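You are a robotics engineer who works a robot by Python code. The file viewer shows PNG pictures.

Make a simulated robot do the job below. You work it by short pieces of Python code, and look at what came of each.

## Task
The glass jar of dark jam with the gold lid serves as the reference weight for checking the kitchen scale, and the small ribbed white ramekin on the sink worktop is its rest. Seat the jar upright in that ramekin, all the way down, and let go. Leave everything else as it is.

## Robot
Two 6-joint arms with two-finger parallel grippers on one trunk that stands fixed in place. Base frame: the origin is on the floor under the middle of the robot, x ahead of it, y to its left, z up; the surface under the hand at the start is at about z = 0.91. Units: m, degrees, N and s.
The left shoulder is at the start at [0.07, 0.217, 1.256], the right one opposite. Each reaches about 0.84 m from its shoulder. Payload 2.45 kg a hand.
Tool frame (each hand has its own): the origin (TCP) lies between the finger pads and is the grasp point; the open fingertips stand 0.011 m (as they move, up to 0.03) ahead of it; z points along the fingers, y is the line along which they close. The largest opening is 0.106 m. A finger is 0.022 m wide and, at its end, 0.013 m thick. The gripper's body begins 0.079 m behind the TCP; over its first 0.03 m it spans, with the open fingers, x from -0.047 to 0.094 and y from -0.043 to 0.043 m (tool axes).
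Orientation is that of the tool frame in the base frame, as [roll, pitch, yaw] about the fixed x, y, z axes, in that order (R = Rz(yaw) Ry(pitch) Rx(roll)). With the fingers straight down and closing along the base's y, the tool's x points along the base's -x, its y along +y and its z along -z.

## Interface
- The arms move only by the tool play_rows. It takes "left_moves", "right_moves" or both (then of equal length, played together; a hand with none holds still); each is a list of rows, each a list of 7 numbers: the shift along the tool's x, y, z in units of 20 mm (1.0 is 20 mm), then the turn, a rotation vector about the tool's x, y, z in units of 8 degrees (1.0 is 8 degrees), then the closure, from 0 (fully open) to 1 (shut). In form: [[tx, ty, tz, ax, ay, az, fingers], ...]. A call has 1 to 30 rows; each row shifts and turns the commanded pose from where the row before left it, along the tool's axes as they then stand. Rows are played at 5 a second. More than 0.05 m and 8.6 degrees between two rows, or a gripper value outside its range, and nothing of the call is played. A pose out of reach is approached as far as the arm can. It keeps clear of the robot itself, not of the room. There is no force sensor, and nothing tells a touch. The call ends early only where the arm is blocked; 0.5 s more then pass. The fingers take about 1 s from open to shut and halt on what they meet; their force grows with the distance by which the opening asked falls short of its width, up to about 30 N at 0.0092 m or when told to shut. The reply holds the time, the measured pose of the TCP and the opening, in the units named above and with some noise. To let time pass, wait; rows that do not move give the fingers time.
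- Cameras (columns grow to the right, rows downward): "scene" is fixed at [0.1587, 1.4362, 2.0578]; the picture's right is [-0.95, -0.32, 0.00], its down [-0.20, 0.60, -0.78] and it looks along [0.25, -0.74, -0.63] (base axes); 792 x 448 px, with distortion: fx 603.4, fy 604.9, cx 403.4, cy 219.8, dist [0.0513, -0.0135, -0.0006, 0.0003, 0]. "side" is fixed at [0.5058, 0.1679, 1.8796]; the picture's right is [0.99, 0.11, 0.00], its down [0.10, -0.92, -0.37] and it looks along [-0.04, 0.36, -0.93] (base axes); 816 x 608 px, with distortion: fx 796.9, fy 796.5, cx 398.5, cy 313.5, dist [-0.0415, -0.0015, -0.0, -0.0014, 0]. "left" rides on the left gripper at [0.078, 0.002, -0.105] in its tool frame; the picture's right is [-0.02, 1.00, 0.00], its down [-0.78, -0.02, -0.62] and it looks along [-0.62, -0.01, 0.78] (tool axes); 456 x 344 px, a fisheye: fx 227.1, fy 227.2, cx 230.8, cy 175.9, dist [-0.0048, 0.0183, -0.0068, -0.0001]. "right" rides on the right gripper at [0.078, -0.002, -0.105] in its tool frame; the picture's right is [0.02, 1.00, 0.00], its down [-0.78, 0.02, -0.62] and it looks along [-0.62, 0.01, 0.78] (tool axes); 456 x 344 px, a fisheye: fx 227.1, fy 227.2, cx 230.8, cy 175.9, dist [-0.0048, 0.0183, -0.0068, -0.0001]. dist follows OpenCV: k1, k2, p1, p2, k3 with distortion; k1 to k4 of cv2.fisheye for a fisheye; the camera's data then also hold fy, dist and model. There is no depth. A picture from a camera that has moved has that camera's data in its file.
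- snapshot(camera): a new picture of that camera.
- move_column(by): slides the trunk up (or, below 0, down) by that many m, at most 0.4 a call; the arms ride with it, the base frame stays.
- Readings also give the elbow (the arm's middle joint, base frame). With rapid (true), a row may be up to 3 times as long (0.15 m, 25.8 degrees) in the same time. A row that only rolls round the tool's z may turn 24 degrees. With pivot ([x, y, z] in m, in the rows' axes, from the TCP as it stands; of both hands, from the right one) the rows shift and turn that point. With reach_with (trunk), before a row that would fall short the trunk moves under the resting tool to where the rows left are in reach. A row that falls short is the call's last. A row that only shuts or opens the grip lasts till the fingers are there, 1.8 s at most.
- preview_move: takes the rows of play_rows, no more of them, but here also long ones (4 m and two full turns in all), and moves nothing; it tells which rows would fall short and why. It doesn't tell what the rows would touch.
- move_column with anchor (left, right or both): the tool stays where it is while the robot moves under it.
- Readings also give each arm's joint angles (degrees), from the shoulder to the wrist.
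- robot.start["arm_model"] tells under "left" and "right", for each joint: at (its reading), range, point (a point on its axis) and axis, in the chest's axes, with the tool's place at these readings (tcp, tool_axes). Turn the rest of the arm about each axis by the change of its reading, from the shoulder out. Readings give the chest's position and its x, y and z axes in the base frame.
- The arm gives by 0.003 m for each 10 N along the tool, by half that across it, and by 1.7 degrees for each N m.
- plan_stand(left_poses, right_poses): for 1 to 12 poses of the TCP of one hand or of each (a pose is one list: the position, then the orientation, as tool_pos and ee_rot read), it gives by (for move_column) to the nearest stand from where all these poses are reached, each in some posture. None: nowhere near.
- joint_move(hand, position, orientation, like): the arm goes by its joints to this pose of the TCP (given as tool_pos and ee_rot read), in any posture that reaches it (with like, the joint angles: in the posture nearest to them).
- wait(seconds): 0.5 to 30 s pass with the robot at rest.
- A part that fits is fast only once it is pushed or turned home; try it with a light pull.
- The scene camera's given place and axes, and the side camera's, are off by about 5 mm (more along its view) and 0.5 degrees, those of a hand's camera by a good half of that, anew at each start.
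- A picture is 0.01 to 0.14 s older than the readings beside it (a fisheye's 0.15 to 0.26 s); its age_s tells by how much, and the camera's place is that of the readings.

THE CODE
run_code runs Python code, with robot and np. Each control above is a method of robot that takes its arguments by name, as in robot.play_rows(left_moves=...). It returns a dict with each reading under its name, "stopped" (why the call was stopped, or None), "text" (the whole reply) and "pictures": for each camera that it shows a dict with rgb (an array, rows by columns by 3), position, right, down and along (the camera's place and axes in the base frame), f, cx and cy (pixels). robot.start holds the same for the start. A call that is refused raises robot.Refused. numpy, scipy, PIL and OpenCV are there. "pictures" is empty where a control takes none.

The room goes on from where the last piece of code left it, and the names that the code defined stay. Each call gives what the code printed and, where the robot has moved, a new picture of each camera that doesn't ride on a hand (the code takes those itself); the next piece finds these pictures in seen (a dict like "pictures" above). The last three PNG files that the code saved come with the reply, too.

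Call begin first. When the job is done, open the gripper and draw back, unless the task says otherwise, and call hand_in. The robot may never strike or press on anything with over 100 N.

Request:
begin()

```text
The code runs in /workdir/runs/start0.
time: 0.0
left_tool_pos: [0.3656, 0.4689, 1.256]
left_ee_rot: [180.0, -0.1, 180.0]
left_opening: 0.1059
left_joint angles: [21.9, 110.7, 0.0, 100.7, 114.2, -107.7, 10.4]
left_elbow: [0.0576, 0.4967, 1.367]
right_tool_pos: [0.6067, 0.0087, 1.2698]
right_ee_rot: [-179.9, -0.1, -180.0]
right_opening: 0.1062
right_joint angles: [111.2, -21.0, 0.0, 4.3, 8.1, -113.8, 23.0]
right_elbow: [0.3178, -0.1095, 1.3836]
trunk travel left (down, up): [-0.729, 0.211]
chest position: [0.0045, 0.0022, 1.2559]
chest axes: [[1.0, 0.0, -0.0029], [0.0, 1.0, -0.002], [0.0029, 0.002, 1.0]]
at 0 s; pictures: scene, side
```

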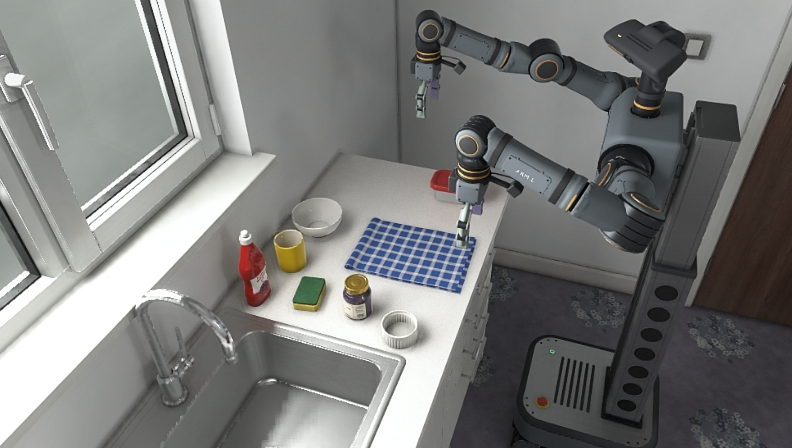

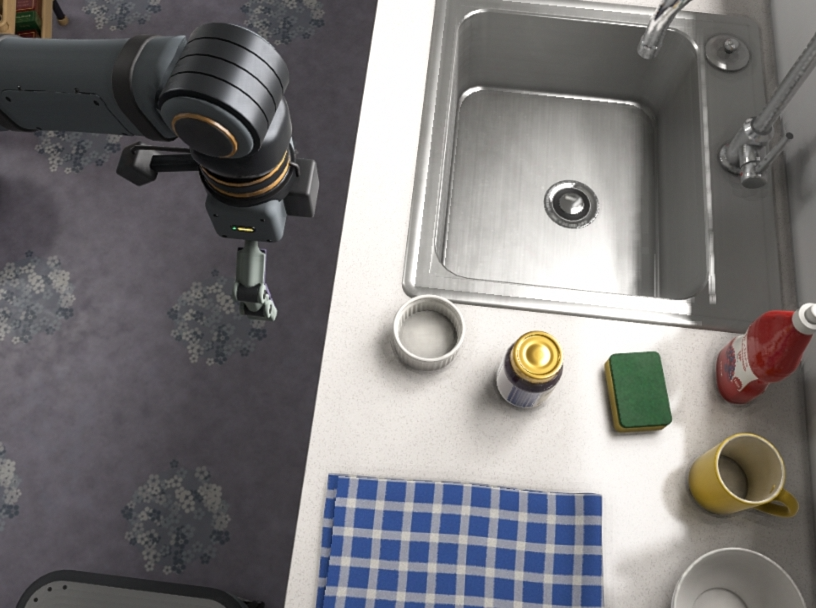

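```python
import cv2, json
from PIL import Image
print(robot.start.keys())
for k,v in robot.start.items():
    if k not in('pictures','text'): print(k, v)
for c,p in robot.start['pictures'].items():
    print(c,{k:(v if k!='rgb' else v.shape) for k,v in p.items()})
P=robot.start['pictures']
def crop(p,box,s,name):
    im=Image.fromarray(p['rgb']).crop(box)
    im=im.resize((im.width*s,im.height*s),Image.BICUBIC); im.save(name)
crop(P['side'],(370,270,610,430),4,'a.png')
crop(P['scene'],(320,260,440,360),8,'b.png')
```

```text
dict_keys(['stopped', 'text', 'time', 'left_tool_pos', 'left_ee_rot', 'left_opening', 'left_joint angles', 'left_elbow', 'right_tool_pos', 'right_ee_rot', 'right_opening', 'right_joint angles', 'right_elbow', 'trunk travel left (down, up)', 'chest position', 'chest axes', 'pictures', 'arm_model'])
stopped None
time 0.0
left_tool_pos [0.3656, 0.4689, 1.256]
left_ee_rot [180.0, -0.1, 180.0]
left_opening 0.1059
left_joint angles [21.9, 110.7, 0.0, 100.7, 114.2, -107.7, 10.4]
left_elbow [0.0576, 0.4967, 1.367]
right_tool_pos [0.6067, 0.0087, 1.2698]
right_ee_rot [-179.9, -0.1, -180.0]
right_opening 0.1062
right_joint angles [111.2, -21.0, 0.0, 4.3, 8.1, -113.8, 23.0]
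right_elbow [0.3178, -0.1095, 1.3836]
trunk travel left (down, up) [-0.729, 0.211]
chest position [0.0045, 0.0022, 1.2559]
chest axes [[1.0, 0.0, -0.0029], [0.0, 1.0, -0.002], [0.0029, 0.002, 1.0]]
arm_model {'left': {'at': [21.89, 110.69, 0.0, 100.67, 114.17, -107.7, 10.43], 'range': [[-66.0, 170.0], [-23.0, 147.0], [0.0, 0.0], [2.0, 144.0], [-164.0, 164.0], [-115.0, 55.0], [-172.0, 172.0]], 'point': [[0.0664, 0.1452, 0.0009], [0.0664, 0.2142, 0.0011], [0.0546, 0.2977, 0.0305], [0.0543, 0.4924, 0.1102], [0.1521, 0.5016, 0.1536], [0.3571, 0.4635, 0.2211], [0.3574, 0.4637, 0.1661]], 'axis': [[0.0, -1.0, -0.002], [0.9269, -0.0007, 0.3754], [0.0, 0.0, 0.0], [0.3512, 0.3551, -0.8664], [-0.9354, 0.1738, -0.3079], [-0.1814, -0.9834, -0.004], [-0.0047, -0.0032, 1.0]], 'slides': [False, False, False, False, False, False, False], 'tcp': [0.3582, 0.4642, 0.0041], 'tool_axes': [[-1.0, 0.0004, -0.0047], [0.0003, 1.0, 0.0032], [0.0047, 0.0032, -1.0]]}, 'right': {'at': [111.16, -20.96, 0.0, 4.27, 8.14, -113.84, 22.99], 'range': [[-66.0, 170.0], [-23.0, 147.0], [0.0, 0.0], [2.0, 144.0], [-164.0, 164.0], [-115.0, 55.0], [-172.0, 172.0]], 'point': [[0.0664, -0.1501, 0.0003], [0.0664, -0.2191, 0.0002], [0.1441, -0.1873, 0.0306], [0.3145, -0.1129, 0.129], [0.4139, -0.0754, 0.1445], [0.5981, 0.0027, 0.2341], [0.5983, 0.0028, 0.1791]], 'axis': [[0.0, -1.0, -0.002], [0.3637, 0.0018, -0.9315], [0.0, 0.0, 0.0], [0.3333, -0.9341, 0.1283], [0.8403, 0.356, 0.4088], [0.3904, -0.9206, -0.001], [0.0042, 0.0029, -1.0]], 'slides': [False, False, False, False, False, False, False], 'tcp': [0.599, 0.0033, 0.0171], 'tool_axes': [[-1.0, 0.0002, -0.0042], [0.0002, 1.0, 0.0029], [0.0042, 0.0029, -1.0]]}}
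scene {'position': array([0.1587, 1.4362, 2.0578]), 'right': array([-0.9461, -0.3239,  0.    ]), 'down': array([-0.2037,  0.5952, -0.7774]), 'along': array([ 0.2518, -0.7355, -0.6291]), 'f': 603.4, 'cx': 403.4, 'cy': 219.8, 'fy': 604.9, 'dist': array([ 0.0513, -0.0135, -0.0006,  0.0003,  0.    ]), 'model': 'radial', 'age_s': 0.067, 'rgb': (448, 792, 3)}
right {'position': array([0.5297, 0.0068, 1.3752]), 'right': array([-0.0209,  0.9998, -0.001 ]), 'down': array([0.7842, 0.0171, 0.6203]), 'along': array([ 0.6202,  0.0122, -0.7843]), 'f': 227.1, 'cx': 230.8, 'cy': 175.9, 'fy': 227.2, 'dist': array([-0.0048,  0.0183, -0.0068, -0.0001]), 'model': 'fisheye', 'age_s': 0.224, 'rgb': (344, 456, 3)}
left {'position': array([0.2877, 0.4714, 1.3614]), 'right': array([2.240e-02, 9.998e-01, 3.000e-04]), 'down': array([ 0.7842, -0.0178,  0.6203]), 'along': array([ 0.6201, -0.0137, -0.7844]), 'f': 227.1, 'cx': 230.8, 'cy': 175.9, 'fy': 227.2, 'dist': array([-0.0048,  0.0183, -0.0068, -0.0001]), 'model': 'fisheye', 'age_s': 0.222, 'rgb': (344, 456, 3)}
side {'position': array([0.5058, 0.1679, 1.8796]), 'right': array([0.9938, 0.1109, 0.    ]), 'down': array([ 0.1031, -0.9245, -0.367 ]), 'along': array([-0.0407,  0.3648, -0.9302]), 'f': 796.9, 'cx': 398.5, 'cy': 313.5, 'fy': 796.5, 'dist': array([-0.0415, -0.0015, -0.    , -0.0014,  0.    ]), 'model': 'radial', 'age_s': 0.086, 'rgb': (608, 816, 3)}
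at 0 s; pictures: a.png, b.png
```

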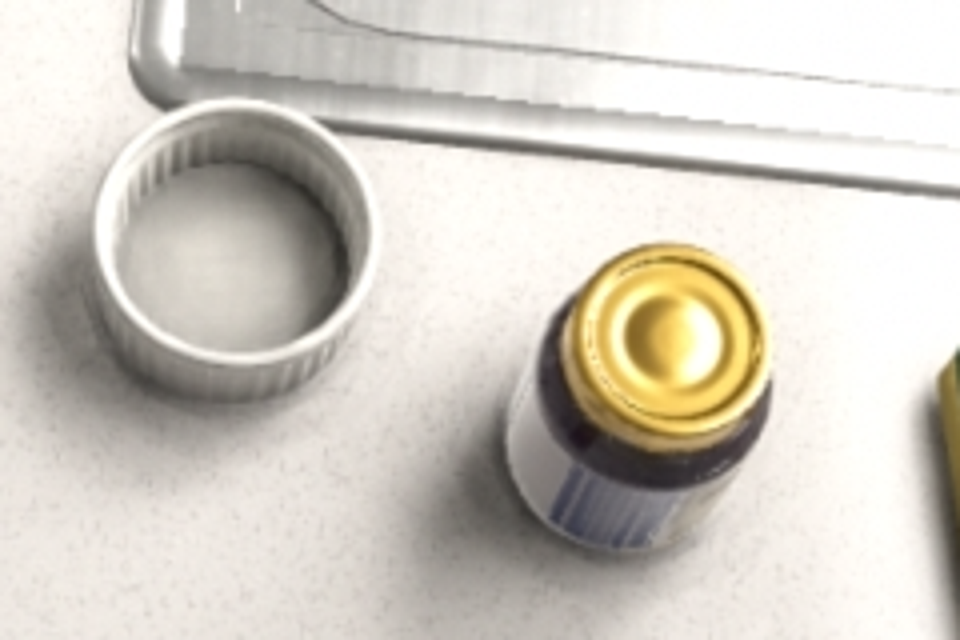

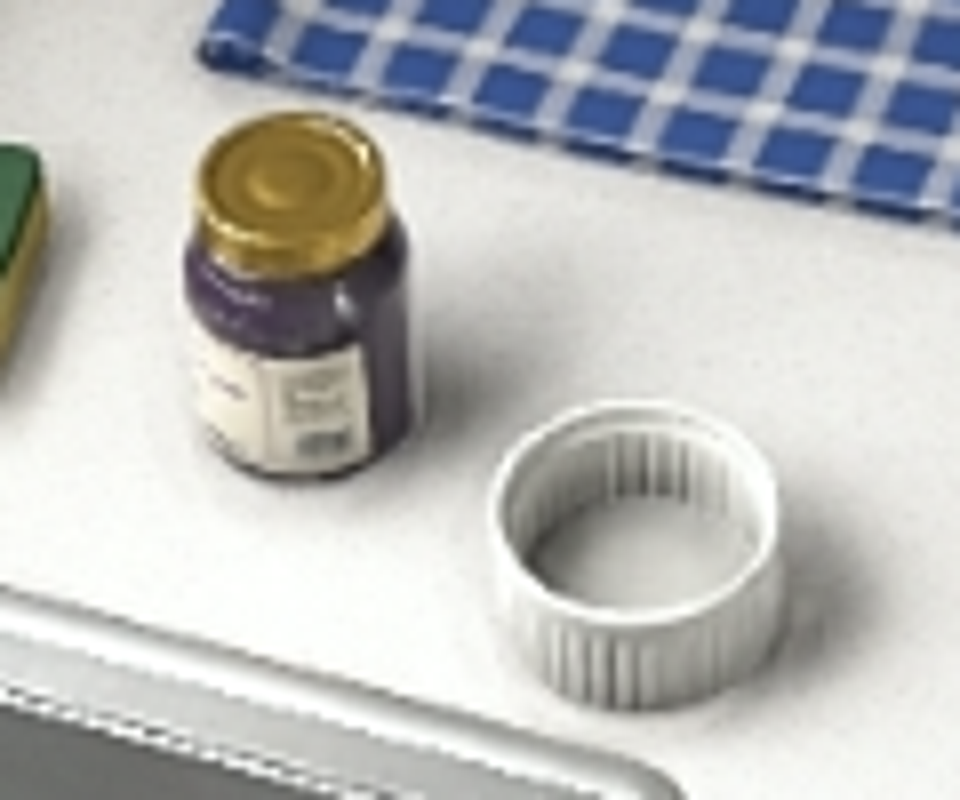

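```python
from scipy.spatial.transform import Rotation as Rot
from scipy.optimize import least_squares
def KD(p): return np.array([[p['f'],0,p['cx']],[0,p['fy'],p['cy']],[0,0,1.]]), np.array(p['dist'],float)
def Rc(p): return np.array([p['right'],p['down'],p['along']],float).T
def ray(p,uv):
    K,D=KD(p); uv=np.array(uv,float).reshape(-1,1,2)
    n=(cv2.fisheye.undistortPoints(uv,K,D) if p['model']=='fisheye' else cv2.undistortPoints(uv,K,D)).reshape(-1,2)
    d=np.c_[n,np.ones(len(n))]@Rc(p).T
    return d/np.linalg.norm(d,axis=1,keepdims=True)
def proj(p,X):
    K,D=KD(p); X=np.array(X,float).reshape(-1,3)
    c=(X-p['position'])@Rc(p)
    if p['model']=='fisheye': return cv2.fisheye.projectPoints(c.reshape(-1,1,3),np.zeros(3),np.zeros(3),K,D)[0].reshape(-1,2)
    return cv2.projectPoints(c,np.zeros(3),np.zeros(3),K,D)[0].reshape(-1,2)
def onz(p,uv,z):
    d=ray(p,uv); return p['position']+d*((z-p['position'][2])/d[:,2:3])
def tri(obs):
    A=np.zeros((3,3));b=np.zeros(3)
    for p,uv in obs:
        d=ray(p,uv)[0];M=np.eye(3)-np.outer(d,d);A+=M;b+=M@p['position']
    X=np.linalg.solve(A,b)
    return X,[np.round(proj(p,X)[0]-uv,1) for p,uv in obs]
np.set_printoptions(precision=4,suppress=True)
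lid=tri([(P['side'],(537.5,354.5)),(P['scene'],(355.9,282.0))]);print(lid)
rim=tri([(P['side'],(428.5,327)),(P['scene'],(399,323.5))]);print(rim)
for uv in [(370+95/4,327),(370+378/4,327)]: print(onz(P['side'],uv,rim[0][2]))
for uv in [(370+578/4,354),(370+768/4,354)]: print(onz(P['side'],uv,lid[0][2]))
Image.fromarray(P['left']['rgb']).resize((912,688),Image.BICUBIC).save('a.png')
Image.fromarray(P['right']['rgb']).resize((912,688),Image.BICUBIC).save('b.png')
```

```text
(array([0.6225, 0.4743, 1.0066]), [array([-9.2,  1.5]), array([-4.2, -1. ])])
(array([0.4948, 0.5174, 0.9463]), [array([-7.7,  1.1]), array([-4. , -0.5])])
[[0.4611 0.5152 0.9463]]
[[0.5491 0.525  0.9463]]
[[0.6065 0.4751 1.0066]]
[[0.6613 0.4812 1.0066]]
at 0 s; pictures: a.png, b.png
```

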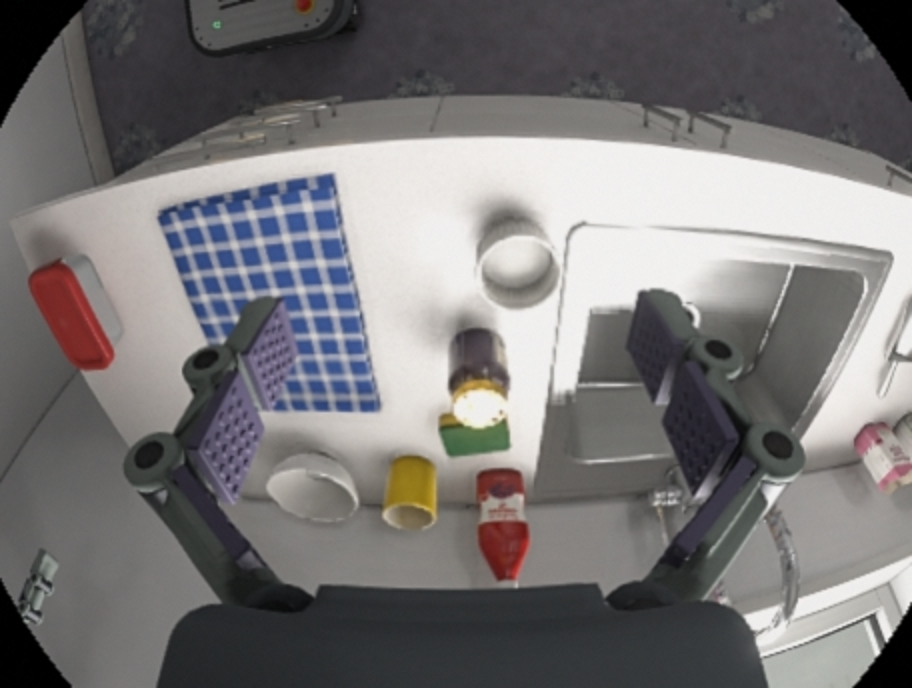

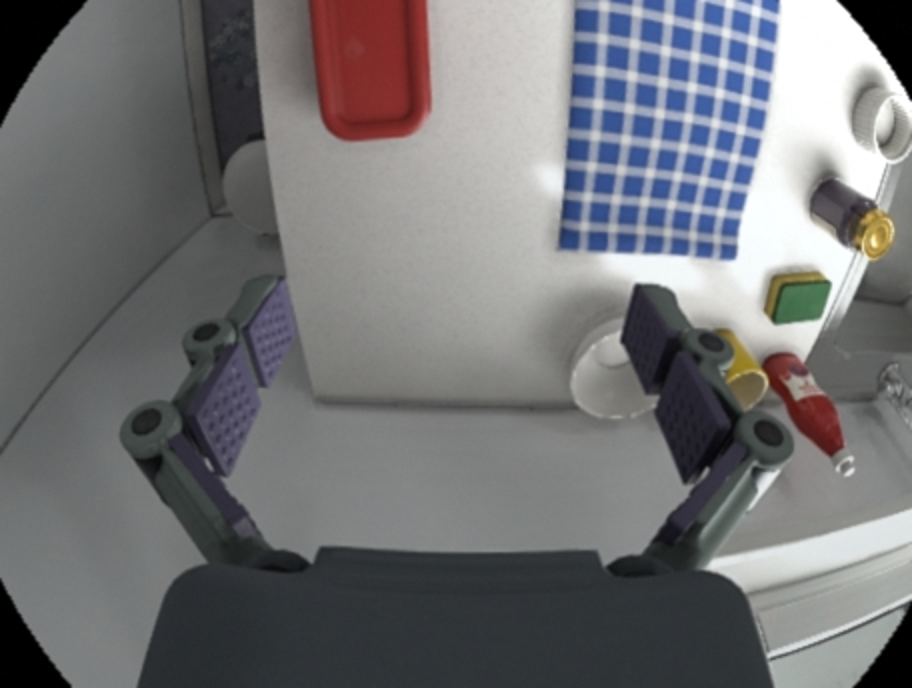

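```python
S={'last':robot.start,'grip':0.0}
def pose(r=None):
    r=r or S['last']; return np.array(r['left_tool_pos']),Rot.from_euler('xyz',r['left_ee_rot'],degrees=True)
def down(yaw=0,pitch=0): return Rot.from_euler('z',yaw,degrees=True)*Rot.from_euler('y',pitch,degrees=True)*Rot.from_euler('xyz',[180,0,180],degrees=True)
def mkrows(p0,R0,p1,R1,g,step=0.025,astep=5):
    dp=np.array(p1)-p0; rv=(R0.inv()*R1).as_rotvec()
    n=max(1,int(np.ceil(np.linalg.norm(dp)/step)),int(np.ceil(np.degrees(np.linalg.norm(rv))/astep)))
    rows=[];R=R0
    for i in range(n):
        rows.append([*map(float,R.inv().apply(dp/n)/0.02),*map(float,np.degrees(rv/n)/8),float(g)])
        R=R*Rot.from_rotvec(rv/n)
    return rows
def show(r):
    print('t',r['time'],'stop',r['stopped'],'pos',r['left_tool_pos'],'rot',r['left_ee_rot'],'open',r['left_opening'],'q',r['left_joint angles'])
def goto(p1,R1=None,step=0.025,astep=5,g=None):
    p0,R0=pose(); R1=R0 if R1 is None else R1
    if g is not None: S['grip']=g
    rows=mkrows(p0,R0,p1,R1,S['grip'],step,astep)
    for i in range(0,len(rows),30):
        r=robot.play_rows(left_moves=rows[i:i+30]); S['last']=r
        if r['stopped']: print(r['text']); break
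    show(r); return r
def prev(p1,R1):
    p0,R0=pose(); print(robot.preview_move(left_moves=mkrows(p0,R0,p1,R1,S['grip'],0.04,8))['text'])
V=[]
def snap(cam='left',name=None,s=2,wait=0.5):
    if wait: S['last']=robot.wait(seconds=wait)
    r=robot.snapshot(camera=cam); p=r['pictures'][cam]
    p=dict(p); p['tool']=pose(r if 'left_tool_pos' in r else None)
    if cam=='left': V.append(p)
    if name: Image.fromarray(p['rgb']).resize((p['rgb'].shape[1]*s,p['rgb'].shape[0]*s),Image.BICUBIC).save(name)
    return p
prev([0.63,0.475,1.0],down())
prev([0.50,0.52,1.0],down())
goto([0.46,0.50,1.13],down())
p=snap('left','a.png')
print(p['position'],p['tool'][0])
```

```text
left hand would fall short: row 8, 9, 10 (row 8: joint 2 at its end (1 is at the shoulder); short by 0.013 m and 0.0 degrees; another posture of the arm reaches the last pose; with reach_with the robot looks for a place from which the rows are in reach)
every row is in reach
t 2.1 stop None pos [0.4604, 0.4988, 1.1297] rot [-179.9, -0.2, 180.0] open 0.1059 q [-14.4, 123.8, 0.0, 88.2, 124.1, -76.7, -1.5]
[0.383  0.5006 1.2359] [0.4609 0.4984 1.1293]
at 3 s; pictures: scene, side, a.png
```

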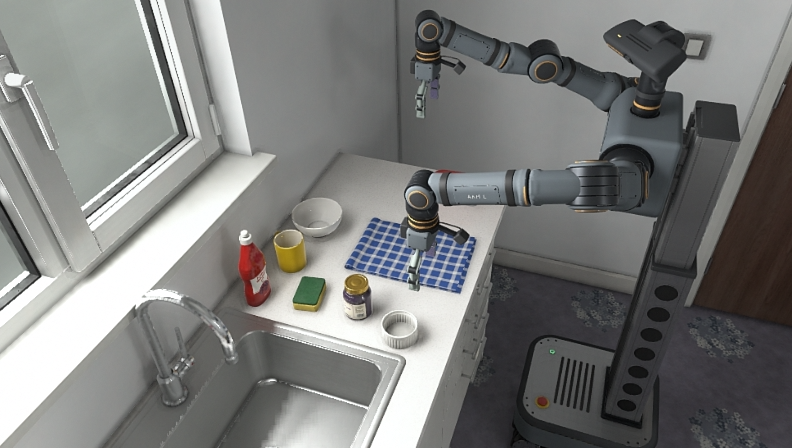

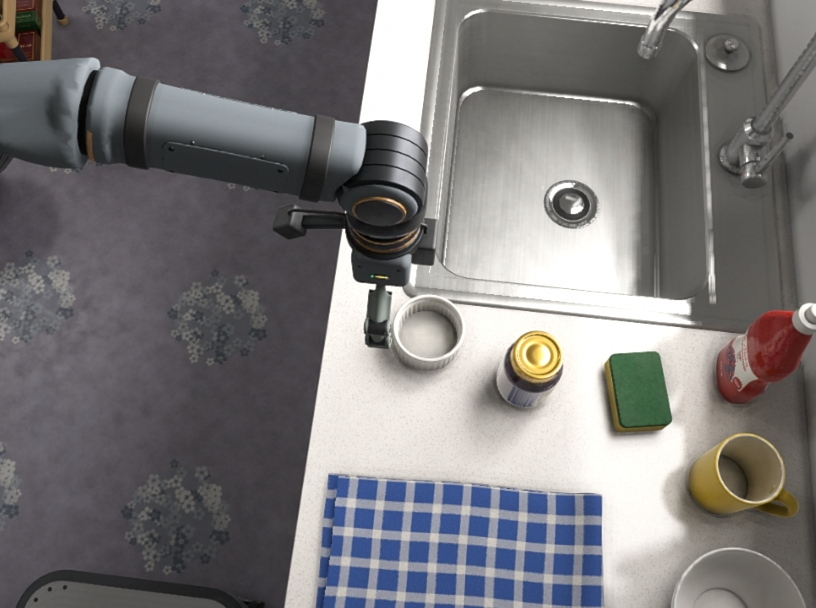

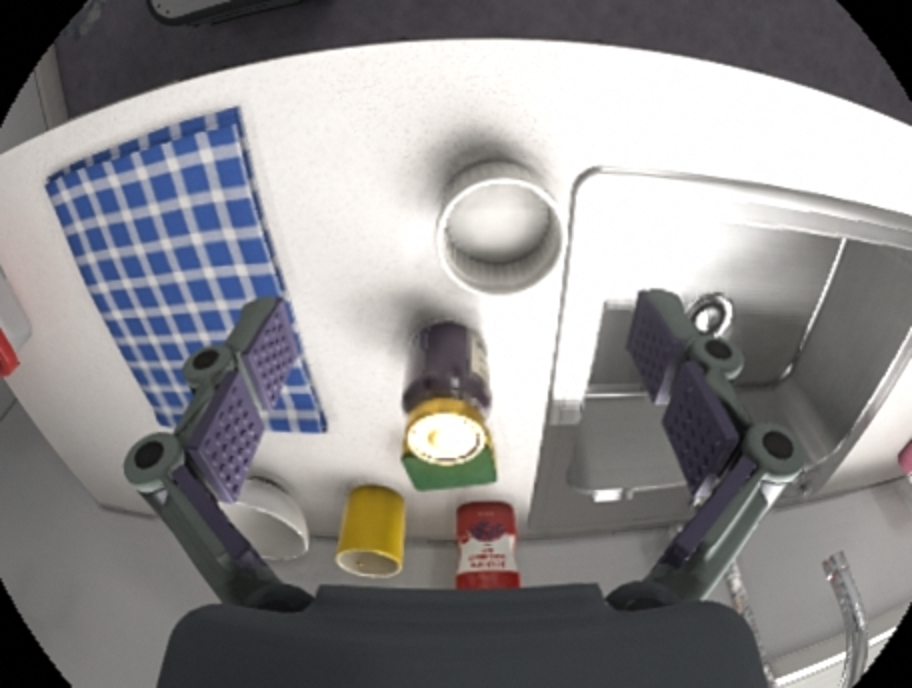

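```python
for pitch in (0,-10,-20,-30):
    print(pitch, down(0,pitch).apply([0,0,1])); prev([0.63,0.475,0.99],down(0,pitch))
print(robot.plan_stand(left_poses=[[0.63,0.475,0.99,180,0,180],[0.63,0.475,1.07,180,0,180],[0.5,0.52,1.07,180,0,180],[0.5,0.52,0.99,180,0,180]])['text'])
goto([0.57,0.50,1.10],down()); snap('left','a.png')
goto([0.50,0.52,1.04],down()); snap('left','b.png')
```

```text
0 [ 0.  0. -1.]
left hand would fall short: row 5, 6 (row 5: joint 2 at its end (1 is at the shoulder); short by 0.035 m and 0.0 degrees; another posture of the arm reaches the last pose; with reach_with the robot looks for a place from which the rows are in reach)
-10 [ 0.1736  0.     -0.9848]
left hand would fall short: row 6 (row 6: joint 2, 4 at its end (1 is at the shoulder); short by 0.031 m and 1.0 degrees; another posture of the arm reaches the last pose; with reach_with the robot looks for a place from which the rows are in reach)
-20 [ 0.342   0.     -0.9397]
left hand would fall short: row 6 (row 6: joint 4 at its end (1 is at the shoulder); short by 0.006 m and 0.0 degrees; another posture of the arm reaches the last pose; with reach_with the robot looks for a place from which the rows are in reach)
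-30 [ 0.5    0.    -0.866]
every row is in reach
by: None
t 5.1 stop None pos [0.565, 0.5011, 1.1018] rot [180.0, 0.1, 179.9] open 0.1059 q [-46.5, 144.9, 0.0, 58.8, 155.2, -70.5, -18.5]
t 6.9 stop None pos [0.5027, 0.5188, 1.0415] rot [180.0, 0.2, 179.9] open 0.1059 q [-37.3, 131.3, 0.0, 76.9, 137.3, -61.5, -11.2]
at 7 s; pictures: scene, side, a.png, b.png
```

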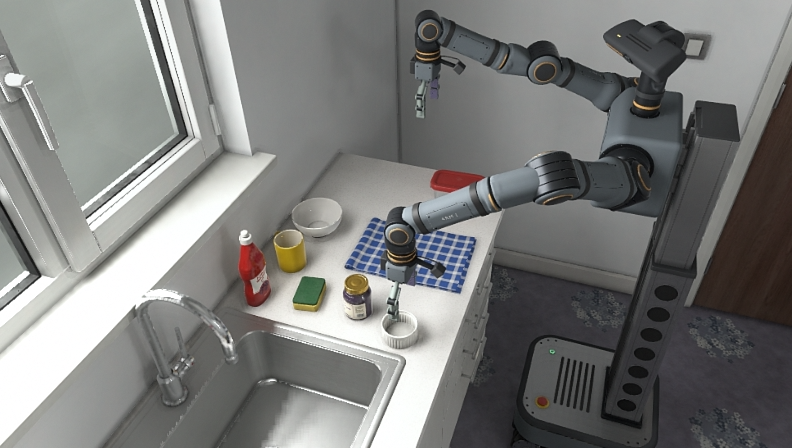

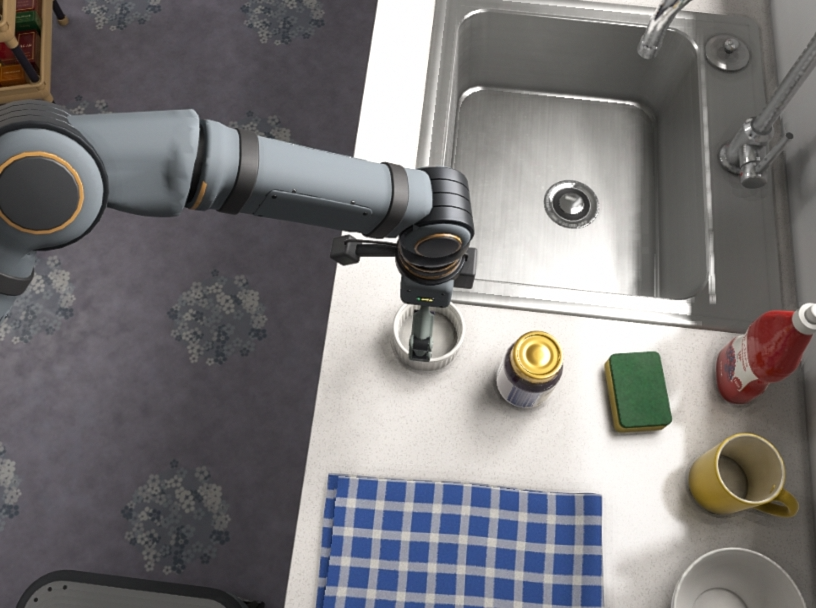

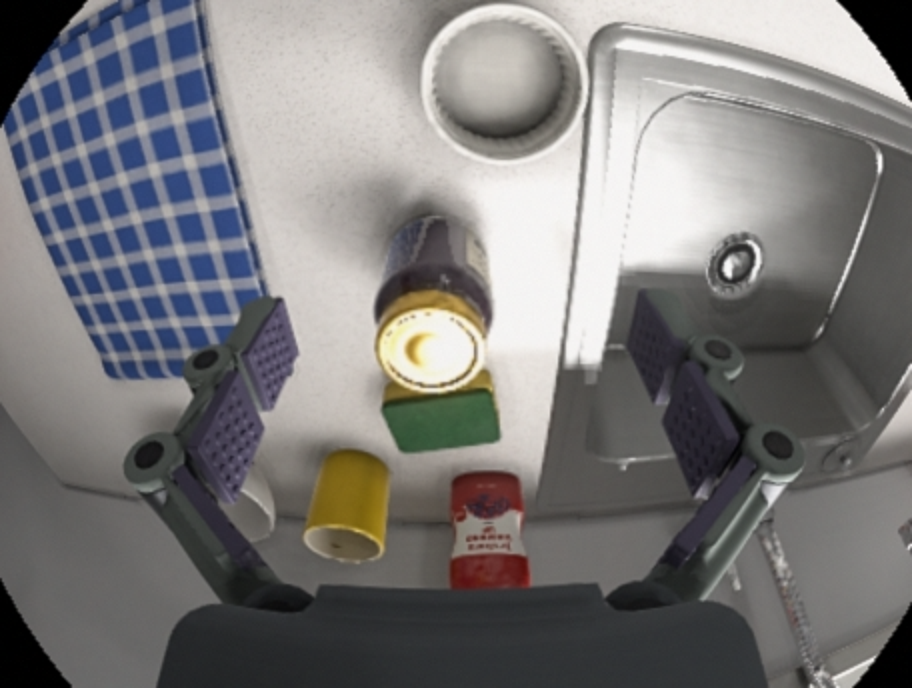

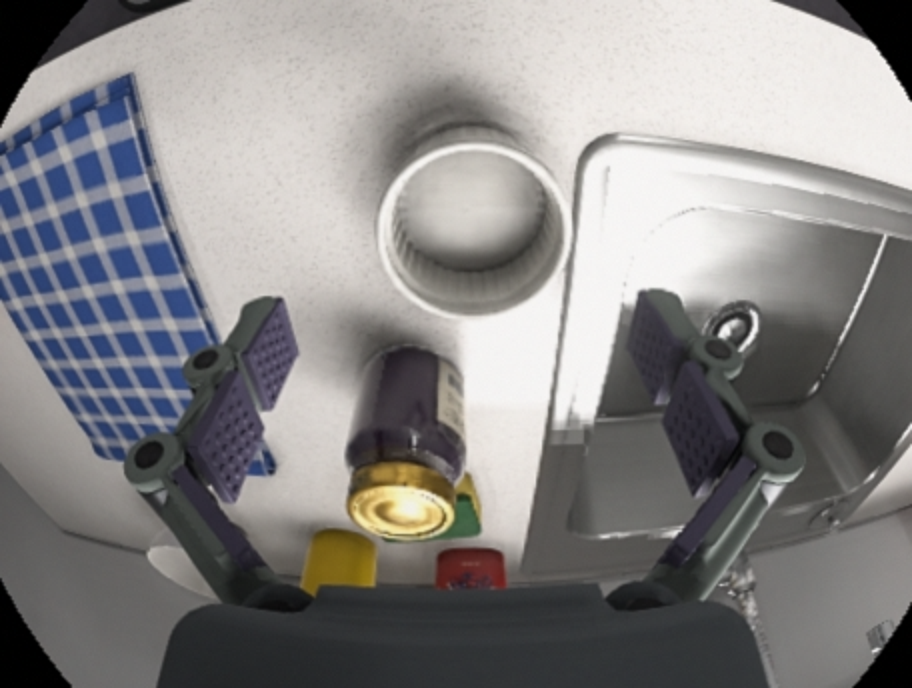

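```python
print(tri([(V[0],(501/2-.5,236/2-.5)),(V[1],(504/2-.5,83/2-.5)),(V[2],(474/2-.5,228/2-.5))]))
print(tri([(V[0],(446/2-.5,438/2-.5)),(V[1],(430/2-.5,349/2-.5)),(V[2],(403/2-.5,510/2-.5))]))
for v in V: print(v['position'],v['tool'][0])
crop(V[1],(170,0,310,210),5,'a.png')
crop(V[2],(160,50,300,280),5,'b.png')
crop(V[0],(180,70,300,245),6,'c.png')
```

```text
(array([0.5079, 0.5245, 0.9506]), [array([ 0., -1.]), array([ 0.3, -0. ]), array([-0.4,  1.5])])
(array([0.6371, 0.483 , 1.0158]), [array([-0.1, -0.7]), array([1.1, 0.6]), array([-1. ,  0.4])])
[0.383  0.5006 1.2359] [0.4609 0.4984 1.1293]
[0.488  0.5024 1.2064] [0.5652 0.5012 1.1015]
[0.424  0.5217 1.1467] [0.5025 0.5188 1.0411]
at 7 s; pictures: a.png, b.png, c.png
```

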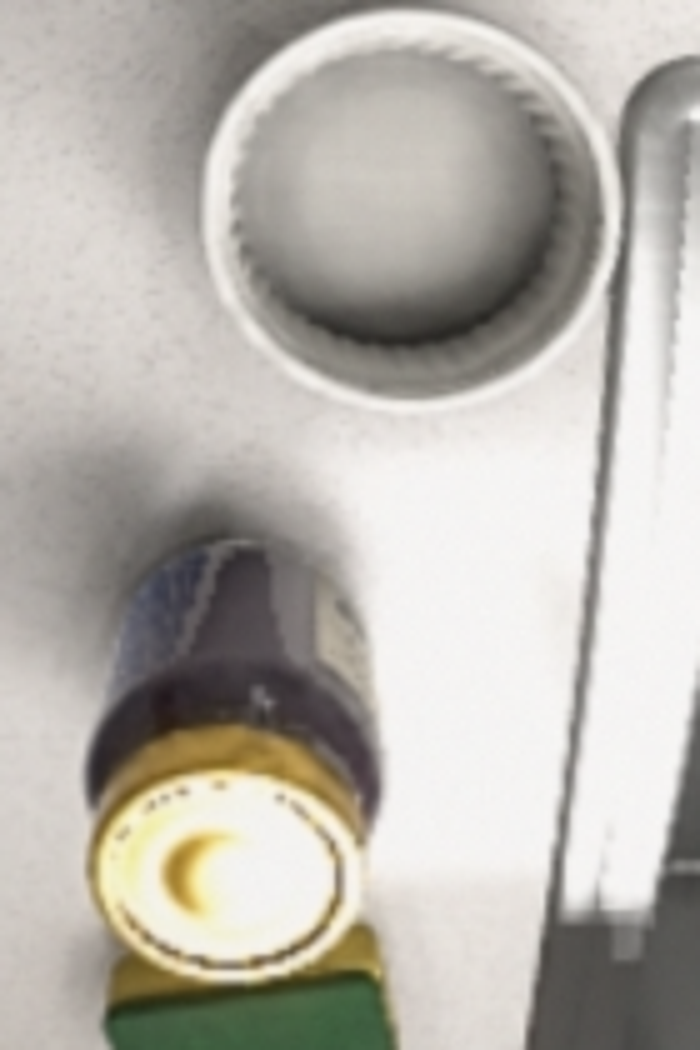

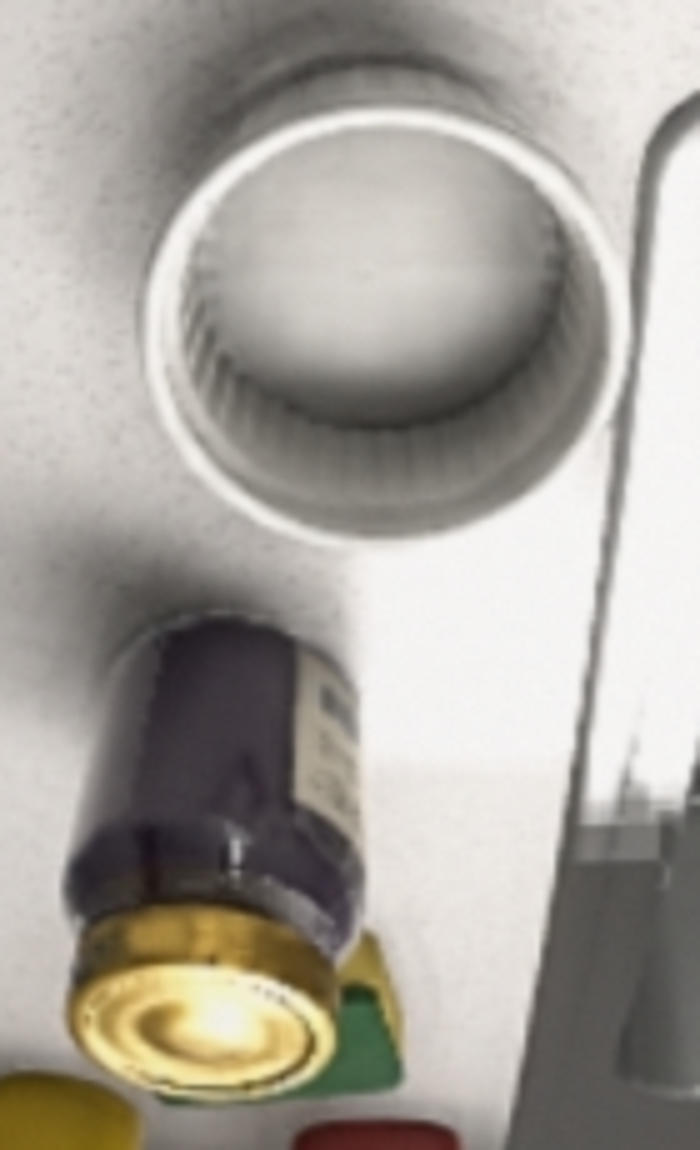

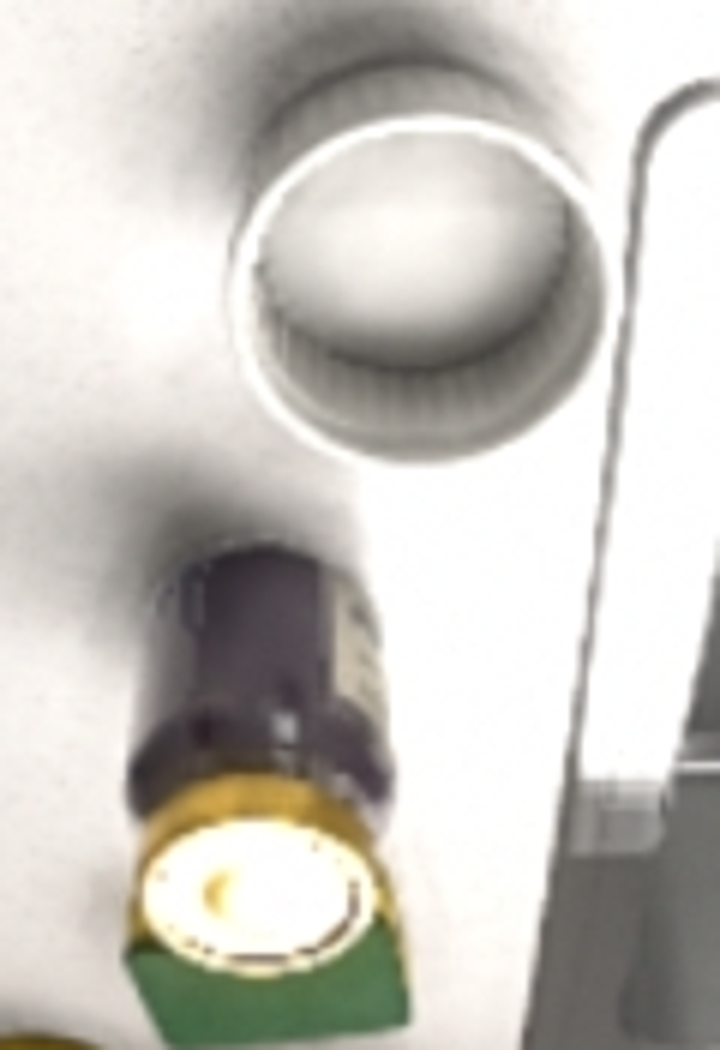

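```python
def cp(pts,o,s): return np.array(pts,float)/s+np.array(o)-0.5
def fitcirc(obs,x0,fixz=None):
    def res(x):
        out=[]
        for p,uv in obs:
            X=onz(p,uv,x[2] if fixz is None else fixz); out+=list(np.hypot(X[:,0]-x[0],X[:,1]-x[1])-x[3])
        return np.array(out)
    s=least_squares(res,x0); return s.x, np.std(s.fun)
def circ(c,r,z,n=90):
    a=np.linspace(0,2*np.pi,n); return np.c_[c[0]+r*np.cos(a),c[1]+r*np.sin(a),np.full(n,z)]
def overlay(p,box,s,curves,name):
    im=np.array(Image.fromarray(p['rgb']).crop(box).resize(((box[2]-box[0])*s,(box[3]-box[1])*s),Image.BICUBIC))
    for C,col in curves:
        for u in (proj(p,C)+0.5-np.array(box[:2]))*s: cv2.circle(im,(int(round(u[0])),int(round(u[1]))),1,col,-1)
    if name: Image.fromarray(im).save(name)
    return im
rimobs=[(V[1],cp([(405,16),(211,210),(410,403),(612,210),(270,70),(550,68),(268,345),(553,350)],(170,0),5)),
 (V[2],cp([(385,117),(153,330),(385,544),(620,320),(220,183),(552,178),(225,480),(550,482)],(160,50),5)),
 (V[0],cp([(430,123),(240,300),(420,470),(614,300),(290,175),(560,172),(295,425)],(180,70),6))]
rimf=fitcirc(rimobs,[0.508,0.5245,0.95,0.04]);print('rim mid',rimf)
flo=[(V[1],cp([(400,345),(238,200),(560,200),(400,48),(290,305),(510,305)],(170,0),5)),
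 (V[2],cp([(380,428),(562,260),(215,330),(500,385),(280,398)],(160,50),5)),
 (V[0],cp([(410,368),(570,230),(265,280),(520,325),(310,338)],(180,70),6))]
print('floor',fitcirc(flo,[0.508,0.5245,0.92,0.035]))
lidobs=[(V[1],cp([(230,768),(93,875),(230,982),(366,875)],(170,0),5)),
 (V[2],cp([(200,962),(70,1020),(205,1098),(337,1035)],(160,50),5)),
 (V[0],cp([(258,816),(137,890),(258,975),(380,895)],(180,70),6))]
lidf=fitcirc(lidobs,[0.637,0.483,1.015,0.027]);print('lid',lidf)
c=lidf[0];rc=rimf[0]
cur=[(circ(c,c[3],c[2]),(255,0,0)),(circ(c,0.034,0.912),(0,255,0)),(circ(c,0.034,0.985),(0,255,255)),(circ(rc,rc[3],rc[2]),(255,0,0)),(circ(rc,0.04,0.91),(0,0,255))]
overlay(V[1],(170,0,310,210),5,cur,'a.png');overlay(V[2],(160,50,300,280),5,cur,'b.png');
```

```text
rim mid (array([0.5084, 0.5248, 0.9605, 0.0422]), np.float64(0.0007506213021498942))
floor (array([0.5081, 0.5246, 0.918 , 0.0387]), np.float64(0.00048051472891312417))
lid (array([0.6379, 0.4831, 1.018 , 0.0294]), np.float64(0.0006414837372588441))
at 7 s; pictures: a.png, b.png
```

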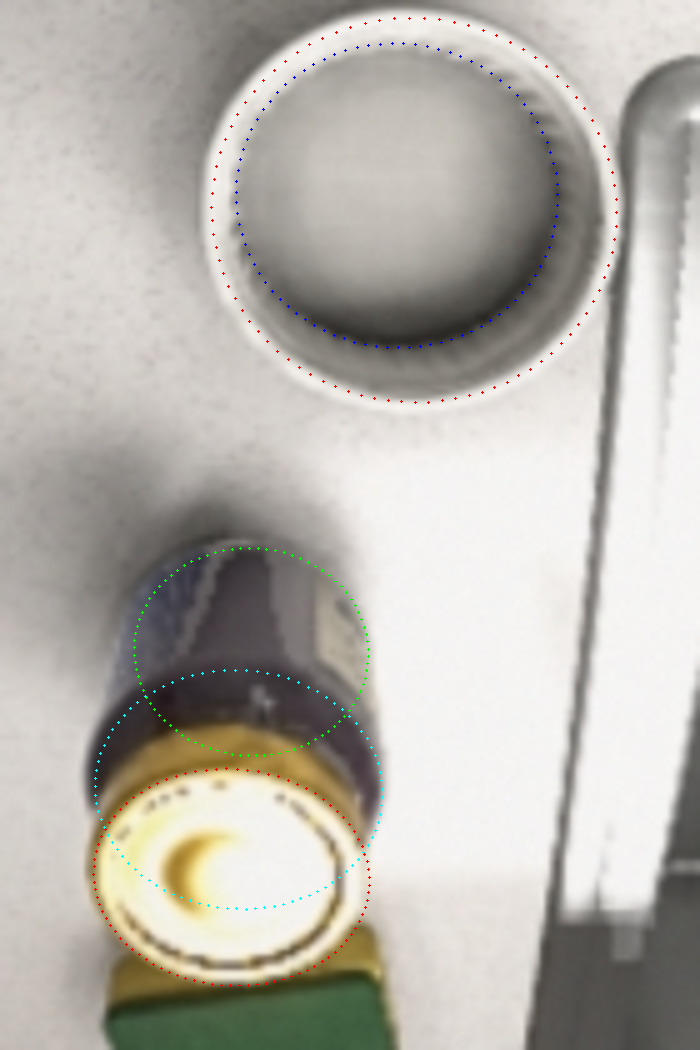

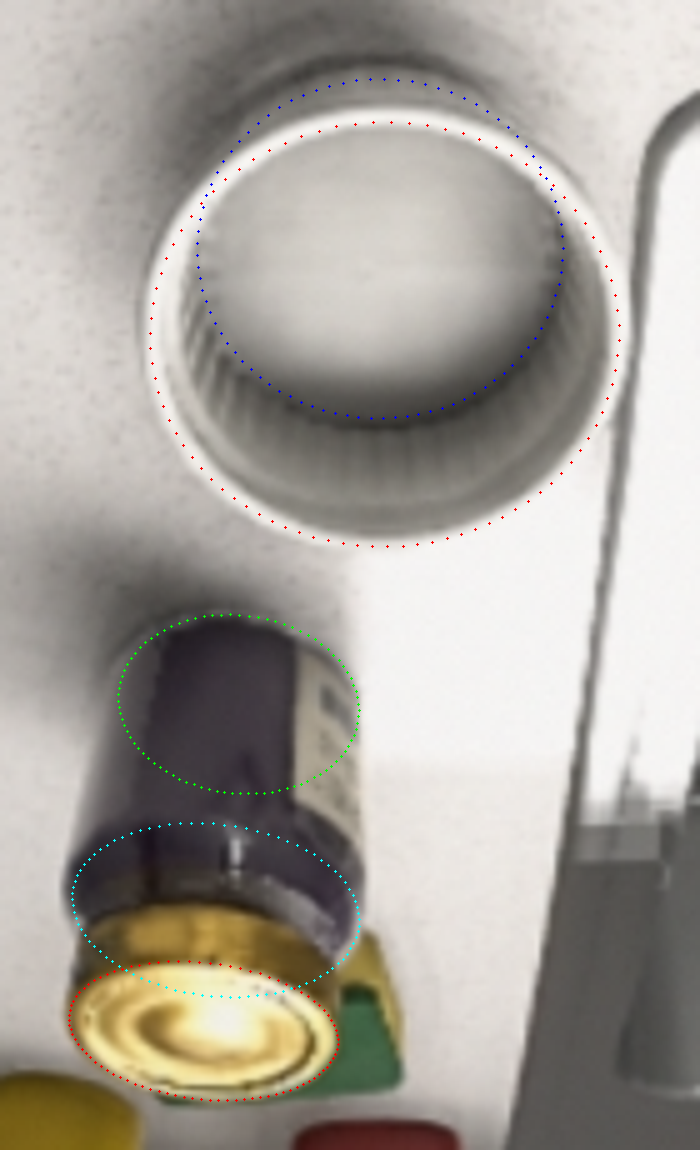

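```python
v=V[2]; Rt=v['tool'][1]; 
def intool(v,uv,y):
    Rt=v['tool'][1]; o=Rt.inv().apply(v['position']-v['tool'][0]); d=Rt.inv().apply(ray(v,uv)[0]); return o+d*(y-o[1])/d[1]
for uv in [(282,299),(298,350),(268,408),(243,358)]: print('L',intool(v,np.array(uv)/2-.5,-0.053))
for uv in [(642,293),(627,345),(655,402),(682,350)]: print('R',intool(v,np.array(uv)/2-.5,0.053))
Rg=down(20,-30)
prev([0.50,0.47,1.08],Rg)
prev([0.638,0.483,0.985],Rg)
goto([0.50,0.47,1.08],Rg); snap('left','a.png')
```

```text
L [ 0.0125 -0.053   0.005 ]
L [-0.0077 -0.053   0.0059]
L [-0.0051 -0.053  -0.0234]
L [ 0.0144 -0.053  -0.0255]
R [0.0141 0.053  0.0015]
R [-0.0065  0.053   0.0037]
R [-0.0048  0.053  -0.0238]
R [ 0.0165  0.053  -0.0282]
left hand would fall short: row 5 (row 5: the arm can't take that pose from this posture; short by 0.011 m and 7.0 degrees; the last pose is in reach with the trunk moved by -0.1 m; with reach_with the robot looks for a place from which the rows are in reach)
every row is in reach
t 9.5 stop None pos [0.5026, 0.4802, 1.0699] rot [178.9, 23.1, -164.9] open 0.1059 q [3.7, 88.2, 0.0, 106.4, 75.8, -75.0, 33.1]
at 10 s; pictures: scene, side, a.png
```

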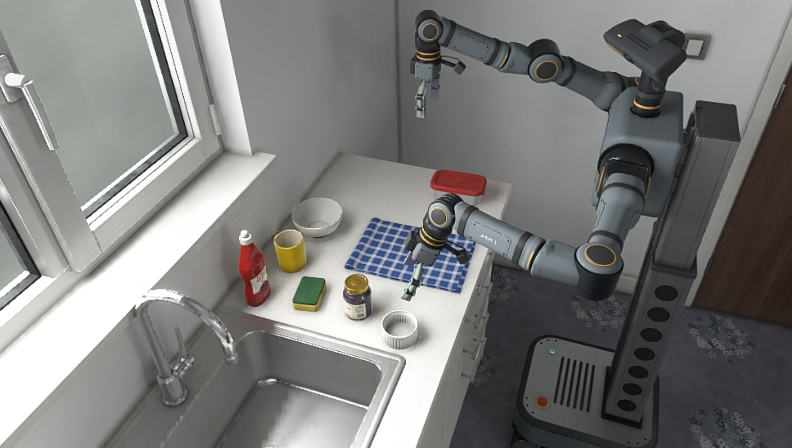

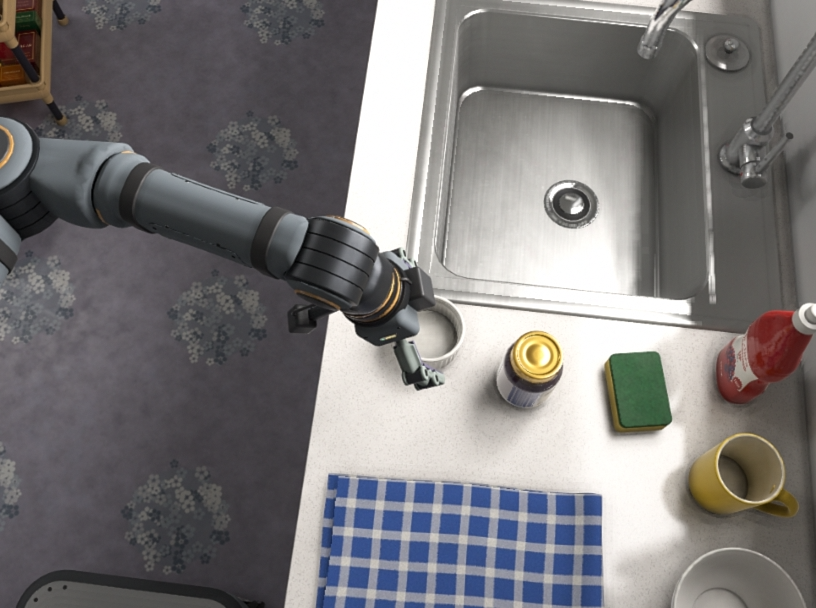

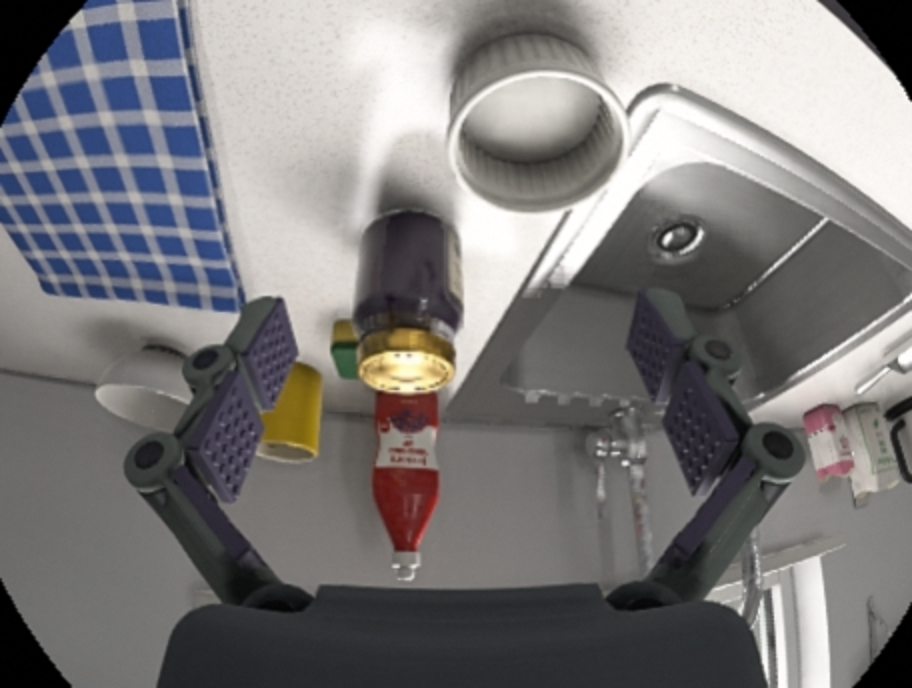

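```python
AM=robot.start['arm_model']['left']
def fk(q):
    R=Rot.identity(); t=np.zeros(3)
    for i in range(7):
        a=np.array(AM['axis'][i]); 
        if not a.any(): continue
        Ri=Rot.from_rotvec(a/np.linalg.norm(a)*np.radians(q[i]-AM['at'][i])); pt=np.array(AM['point'][i])
        t=t+R.apply(pt-Ri.apply(pt)); R=R*Ri
    return R.apply(AM['tcp'])+t, R*Rot.from_matrix(np.array(AM['tool_axes']).T)
def fkb(q,dz=0):
    r=S['last']; C=Rot.from_matrix(np.array(r['chest axes']).T); p,R=fk(q)
    return C.apply(p)+np.array(r['chest position'])+[0,0,dz], C*R
q=S['last']['left_joint angles']; p,R=fkb(q); print(p,R.as_euler('xyz',degrees=True),S['last']['chest position'])
idx=[0,1,3,4,5,6]
def ik(p,R,q0,dz=0):
    def res(x):
        q=np.zeros(7);q[idx]=x; a,B=fkb(q,dz); return np.r_[a-p,0.2*(B*R.inv()).as_rotvec()]
    s=least_squares(res,np.array(q0)[idx]); sv=np.linalg.svd(s.jac*57.3)[1]
    return np.round(s.x), round(np.linalg.norm(s.fun),4), round(sv[-1],3)
for dz in (0,0.08):
  for pit in (-20,-25,-30):
    for nm,pp,yw in (('jar',[0.638,0.483,0.98],15),('jarup',[0.638,0.483,1.05],15),('ramup',[0.508,0.525,1.05],15),('ramup',[0.508,0.525,1.05],45),('ram',[0.508,0.525,0.985],15)):
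        print(dz,pit,nm,yw,ik(np.array(pp),down(yw,pit),[-20,120,0,80,120,-60,10],dz))
```

```text
[0.4981 0.4779 1.0727] [ 178.8046   23.2987 -164.9022] [0.0029, 0.0022, 1.2568]
0 -20 jar 15 (array([-61., 148.,  63., 163., -34.,  -3.]), np.float64(0.0), np.float64(0.05))
0 -20 jarup 15 (array([-52., 148.,  65., 158., -41.,  -0.]), np.float64(0.0), np.float64(0.053))
0 -20 ramup 15 (array([-16., 109.,  94., 100., -54.,  22.]), np.float64(0.0), np.float64(0.031))
0 -20 ramup 45 (array([-24., 121.,  95., 100., -52.,  60.]), np.float64(0.0), np.float64(0.047))
0 -20 ram 15 (array([-30., 113.,  92., 102., -41.,  23.]), np.float64(0.0), np.float64(0.035))
0 -25 jar 15 (array([-58., 146.,  69., 158., -25.,   0.]), np.float64(0.0), np.float64(0.041))
0 -25 jarup 15 (array([-49., 145.,  71., 151., -33.,   4.]), np.float64(0.0), np.float64(0.047))
0 -25 ramup 15 (array([ -2.,  90.,  98.,  80., -66.,  25.]), np.float64(0.002), np.float64(0.0))
0 -25 ramup 45 (array([-21., 117.,  99.,  88., -52.,  68.]), np.float64(0.0), np.float64(0.044))
0 -25 ram 15 (array([ -3.,  78.,  96.,  68., -65.,  24.]), np.float64(0.0), np.float64(0.02))
0 -30 jar 15 (array([-56., 145.,  75., 149., -17.,   7.]), np.float64(0.0), np.float64(0.028))
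0 -30 jarup 15 (array([-46., 143.,  77., 143., -25.,  11.]), np.float64(0.0), np.float64(0.037))
0 -30 ramup 15 (array([ -2.,  90.,  99.,  77., -63.,  27.]), np.float64(0.0134), np.float64(0.0))
0 -30 ramup 45 (array([-18., 112., 104.,  76., -55.,  74.]), np.float64(0.0), np.float64(0.036))
0 -30 ram 15 (array([-14.,  90.,  98.,  73., -51.,  31.]), np.float64(0.0066), np.float64(0.0))
0.08 -20 jar 15 (array([-75., 151.,  56., 175., -28., -11.]), np.float64(0.0), np.float64(0.048))
0.08 -20 jarup 15 (array([-63., 149.,  62., 164., -33.,  -4.]), np.float64(0.0), np.float64(0.049))
0.08 -20 ramup 15 (array([-33., 114.,  92., 104., -37.,  23.]), np.float64(0.0), np.float64(0.036))
0.08 -20 ramup 45 (array([-39., 125.,  93.,  99., -38.,  66.]), np.float64(0.0), np.float64(0.044))
0.08 -20 ram 15 (array([-50., 123.,  87., 115., -22.,  20.]), np.float64(0.0), np.float64(0.028))
0.08 -25 jar 15 (array([-72., 149.,  62., 173., -19., -11.]), np.float64(0.0), np.float64(0.036))
0.08 -25 jarup 15 (array([-60., 147.,  69., 159., -24.,  -1.]), np.float64(0.0), np.float64(0.04))
0.08 -25 ramup 15 (array([-27., 105.,  96.,  88., -39.,  30.]), np.float64(0.0), np.float64(0.028))
0.08 -25 ramup 45 (array([-37., 122.,  97.,  84., -39.,  77.]), np.float64(0.0), np.float64(0.046))
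0.08 -25 ram 15 (array([-47., 118.,  91.,  96., -20.,  34.]), np.float64(0.0), np.float64(0.025))
0.08 -30 jar 15 (array([-70., 148.,  68., 173., -11., -11.]), np.float64(0.0), np.float64(0.021))
0.08 -30 jarup 15 (array([-58., 145.,  74., 151., -16.,   6.]), np.float64(0.0), np.float64(0.027))
0.08 -30 ramup 15 (array([-16.,  90.,  98.,  72., -48.,  32.]), np.float64(0.0036), np.float64(0.0))
0.08 -30 ramup 45 (array([-36., 119., 101.,  71., -40.,  87.]), np.float64(0.0), np.float64(0.05))
0.08 -30 ram 15 (array([-44., 113.,  94.,  75., -19.,  50.]), np.float64(0.0), np.float64(0.026))
at 10 s; pictures: none, as the robot has not moved
```

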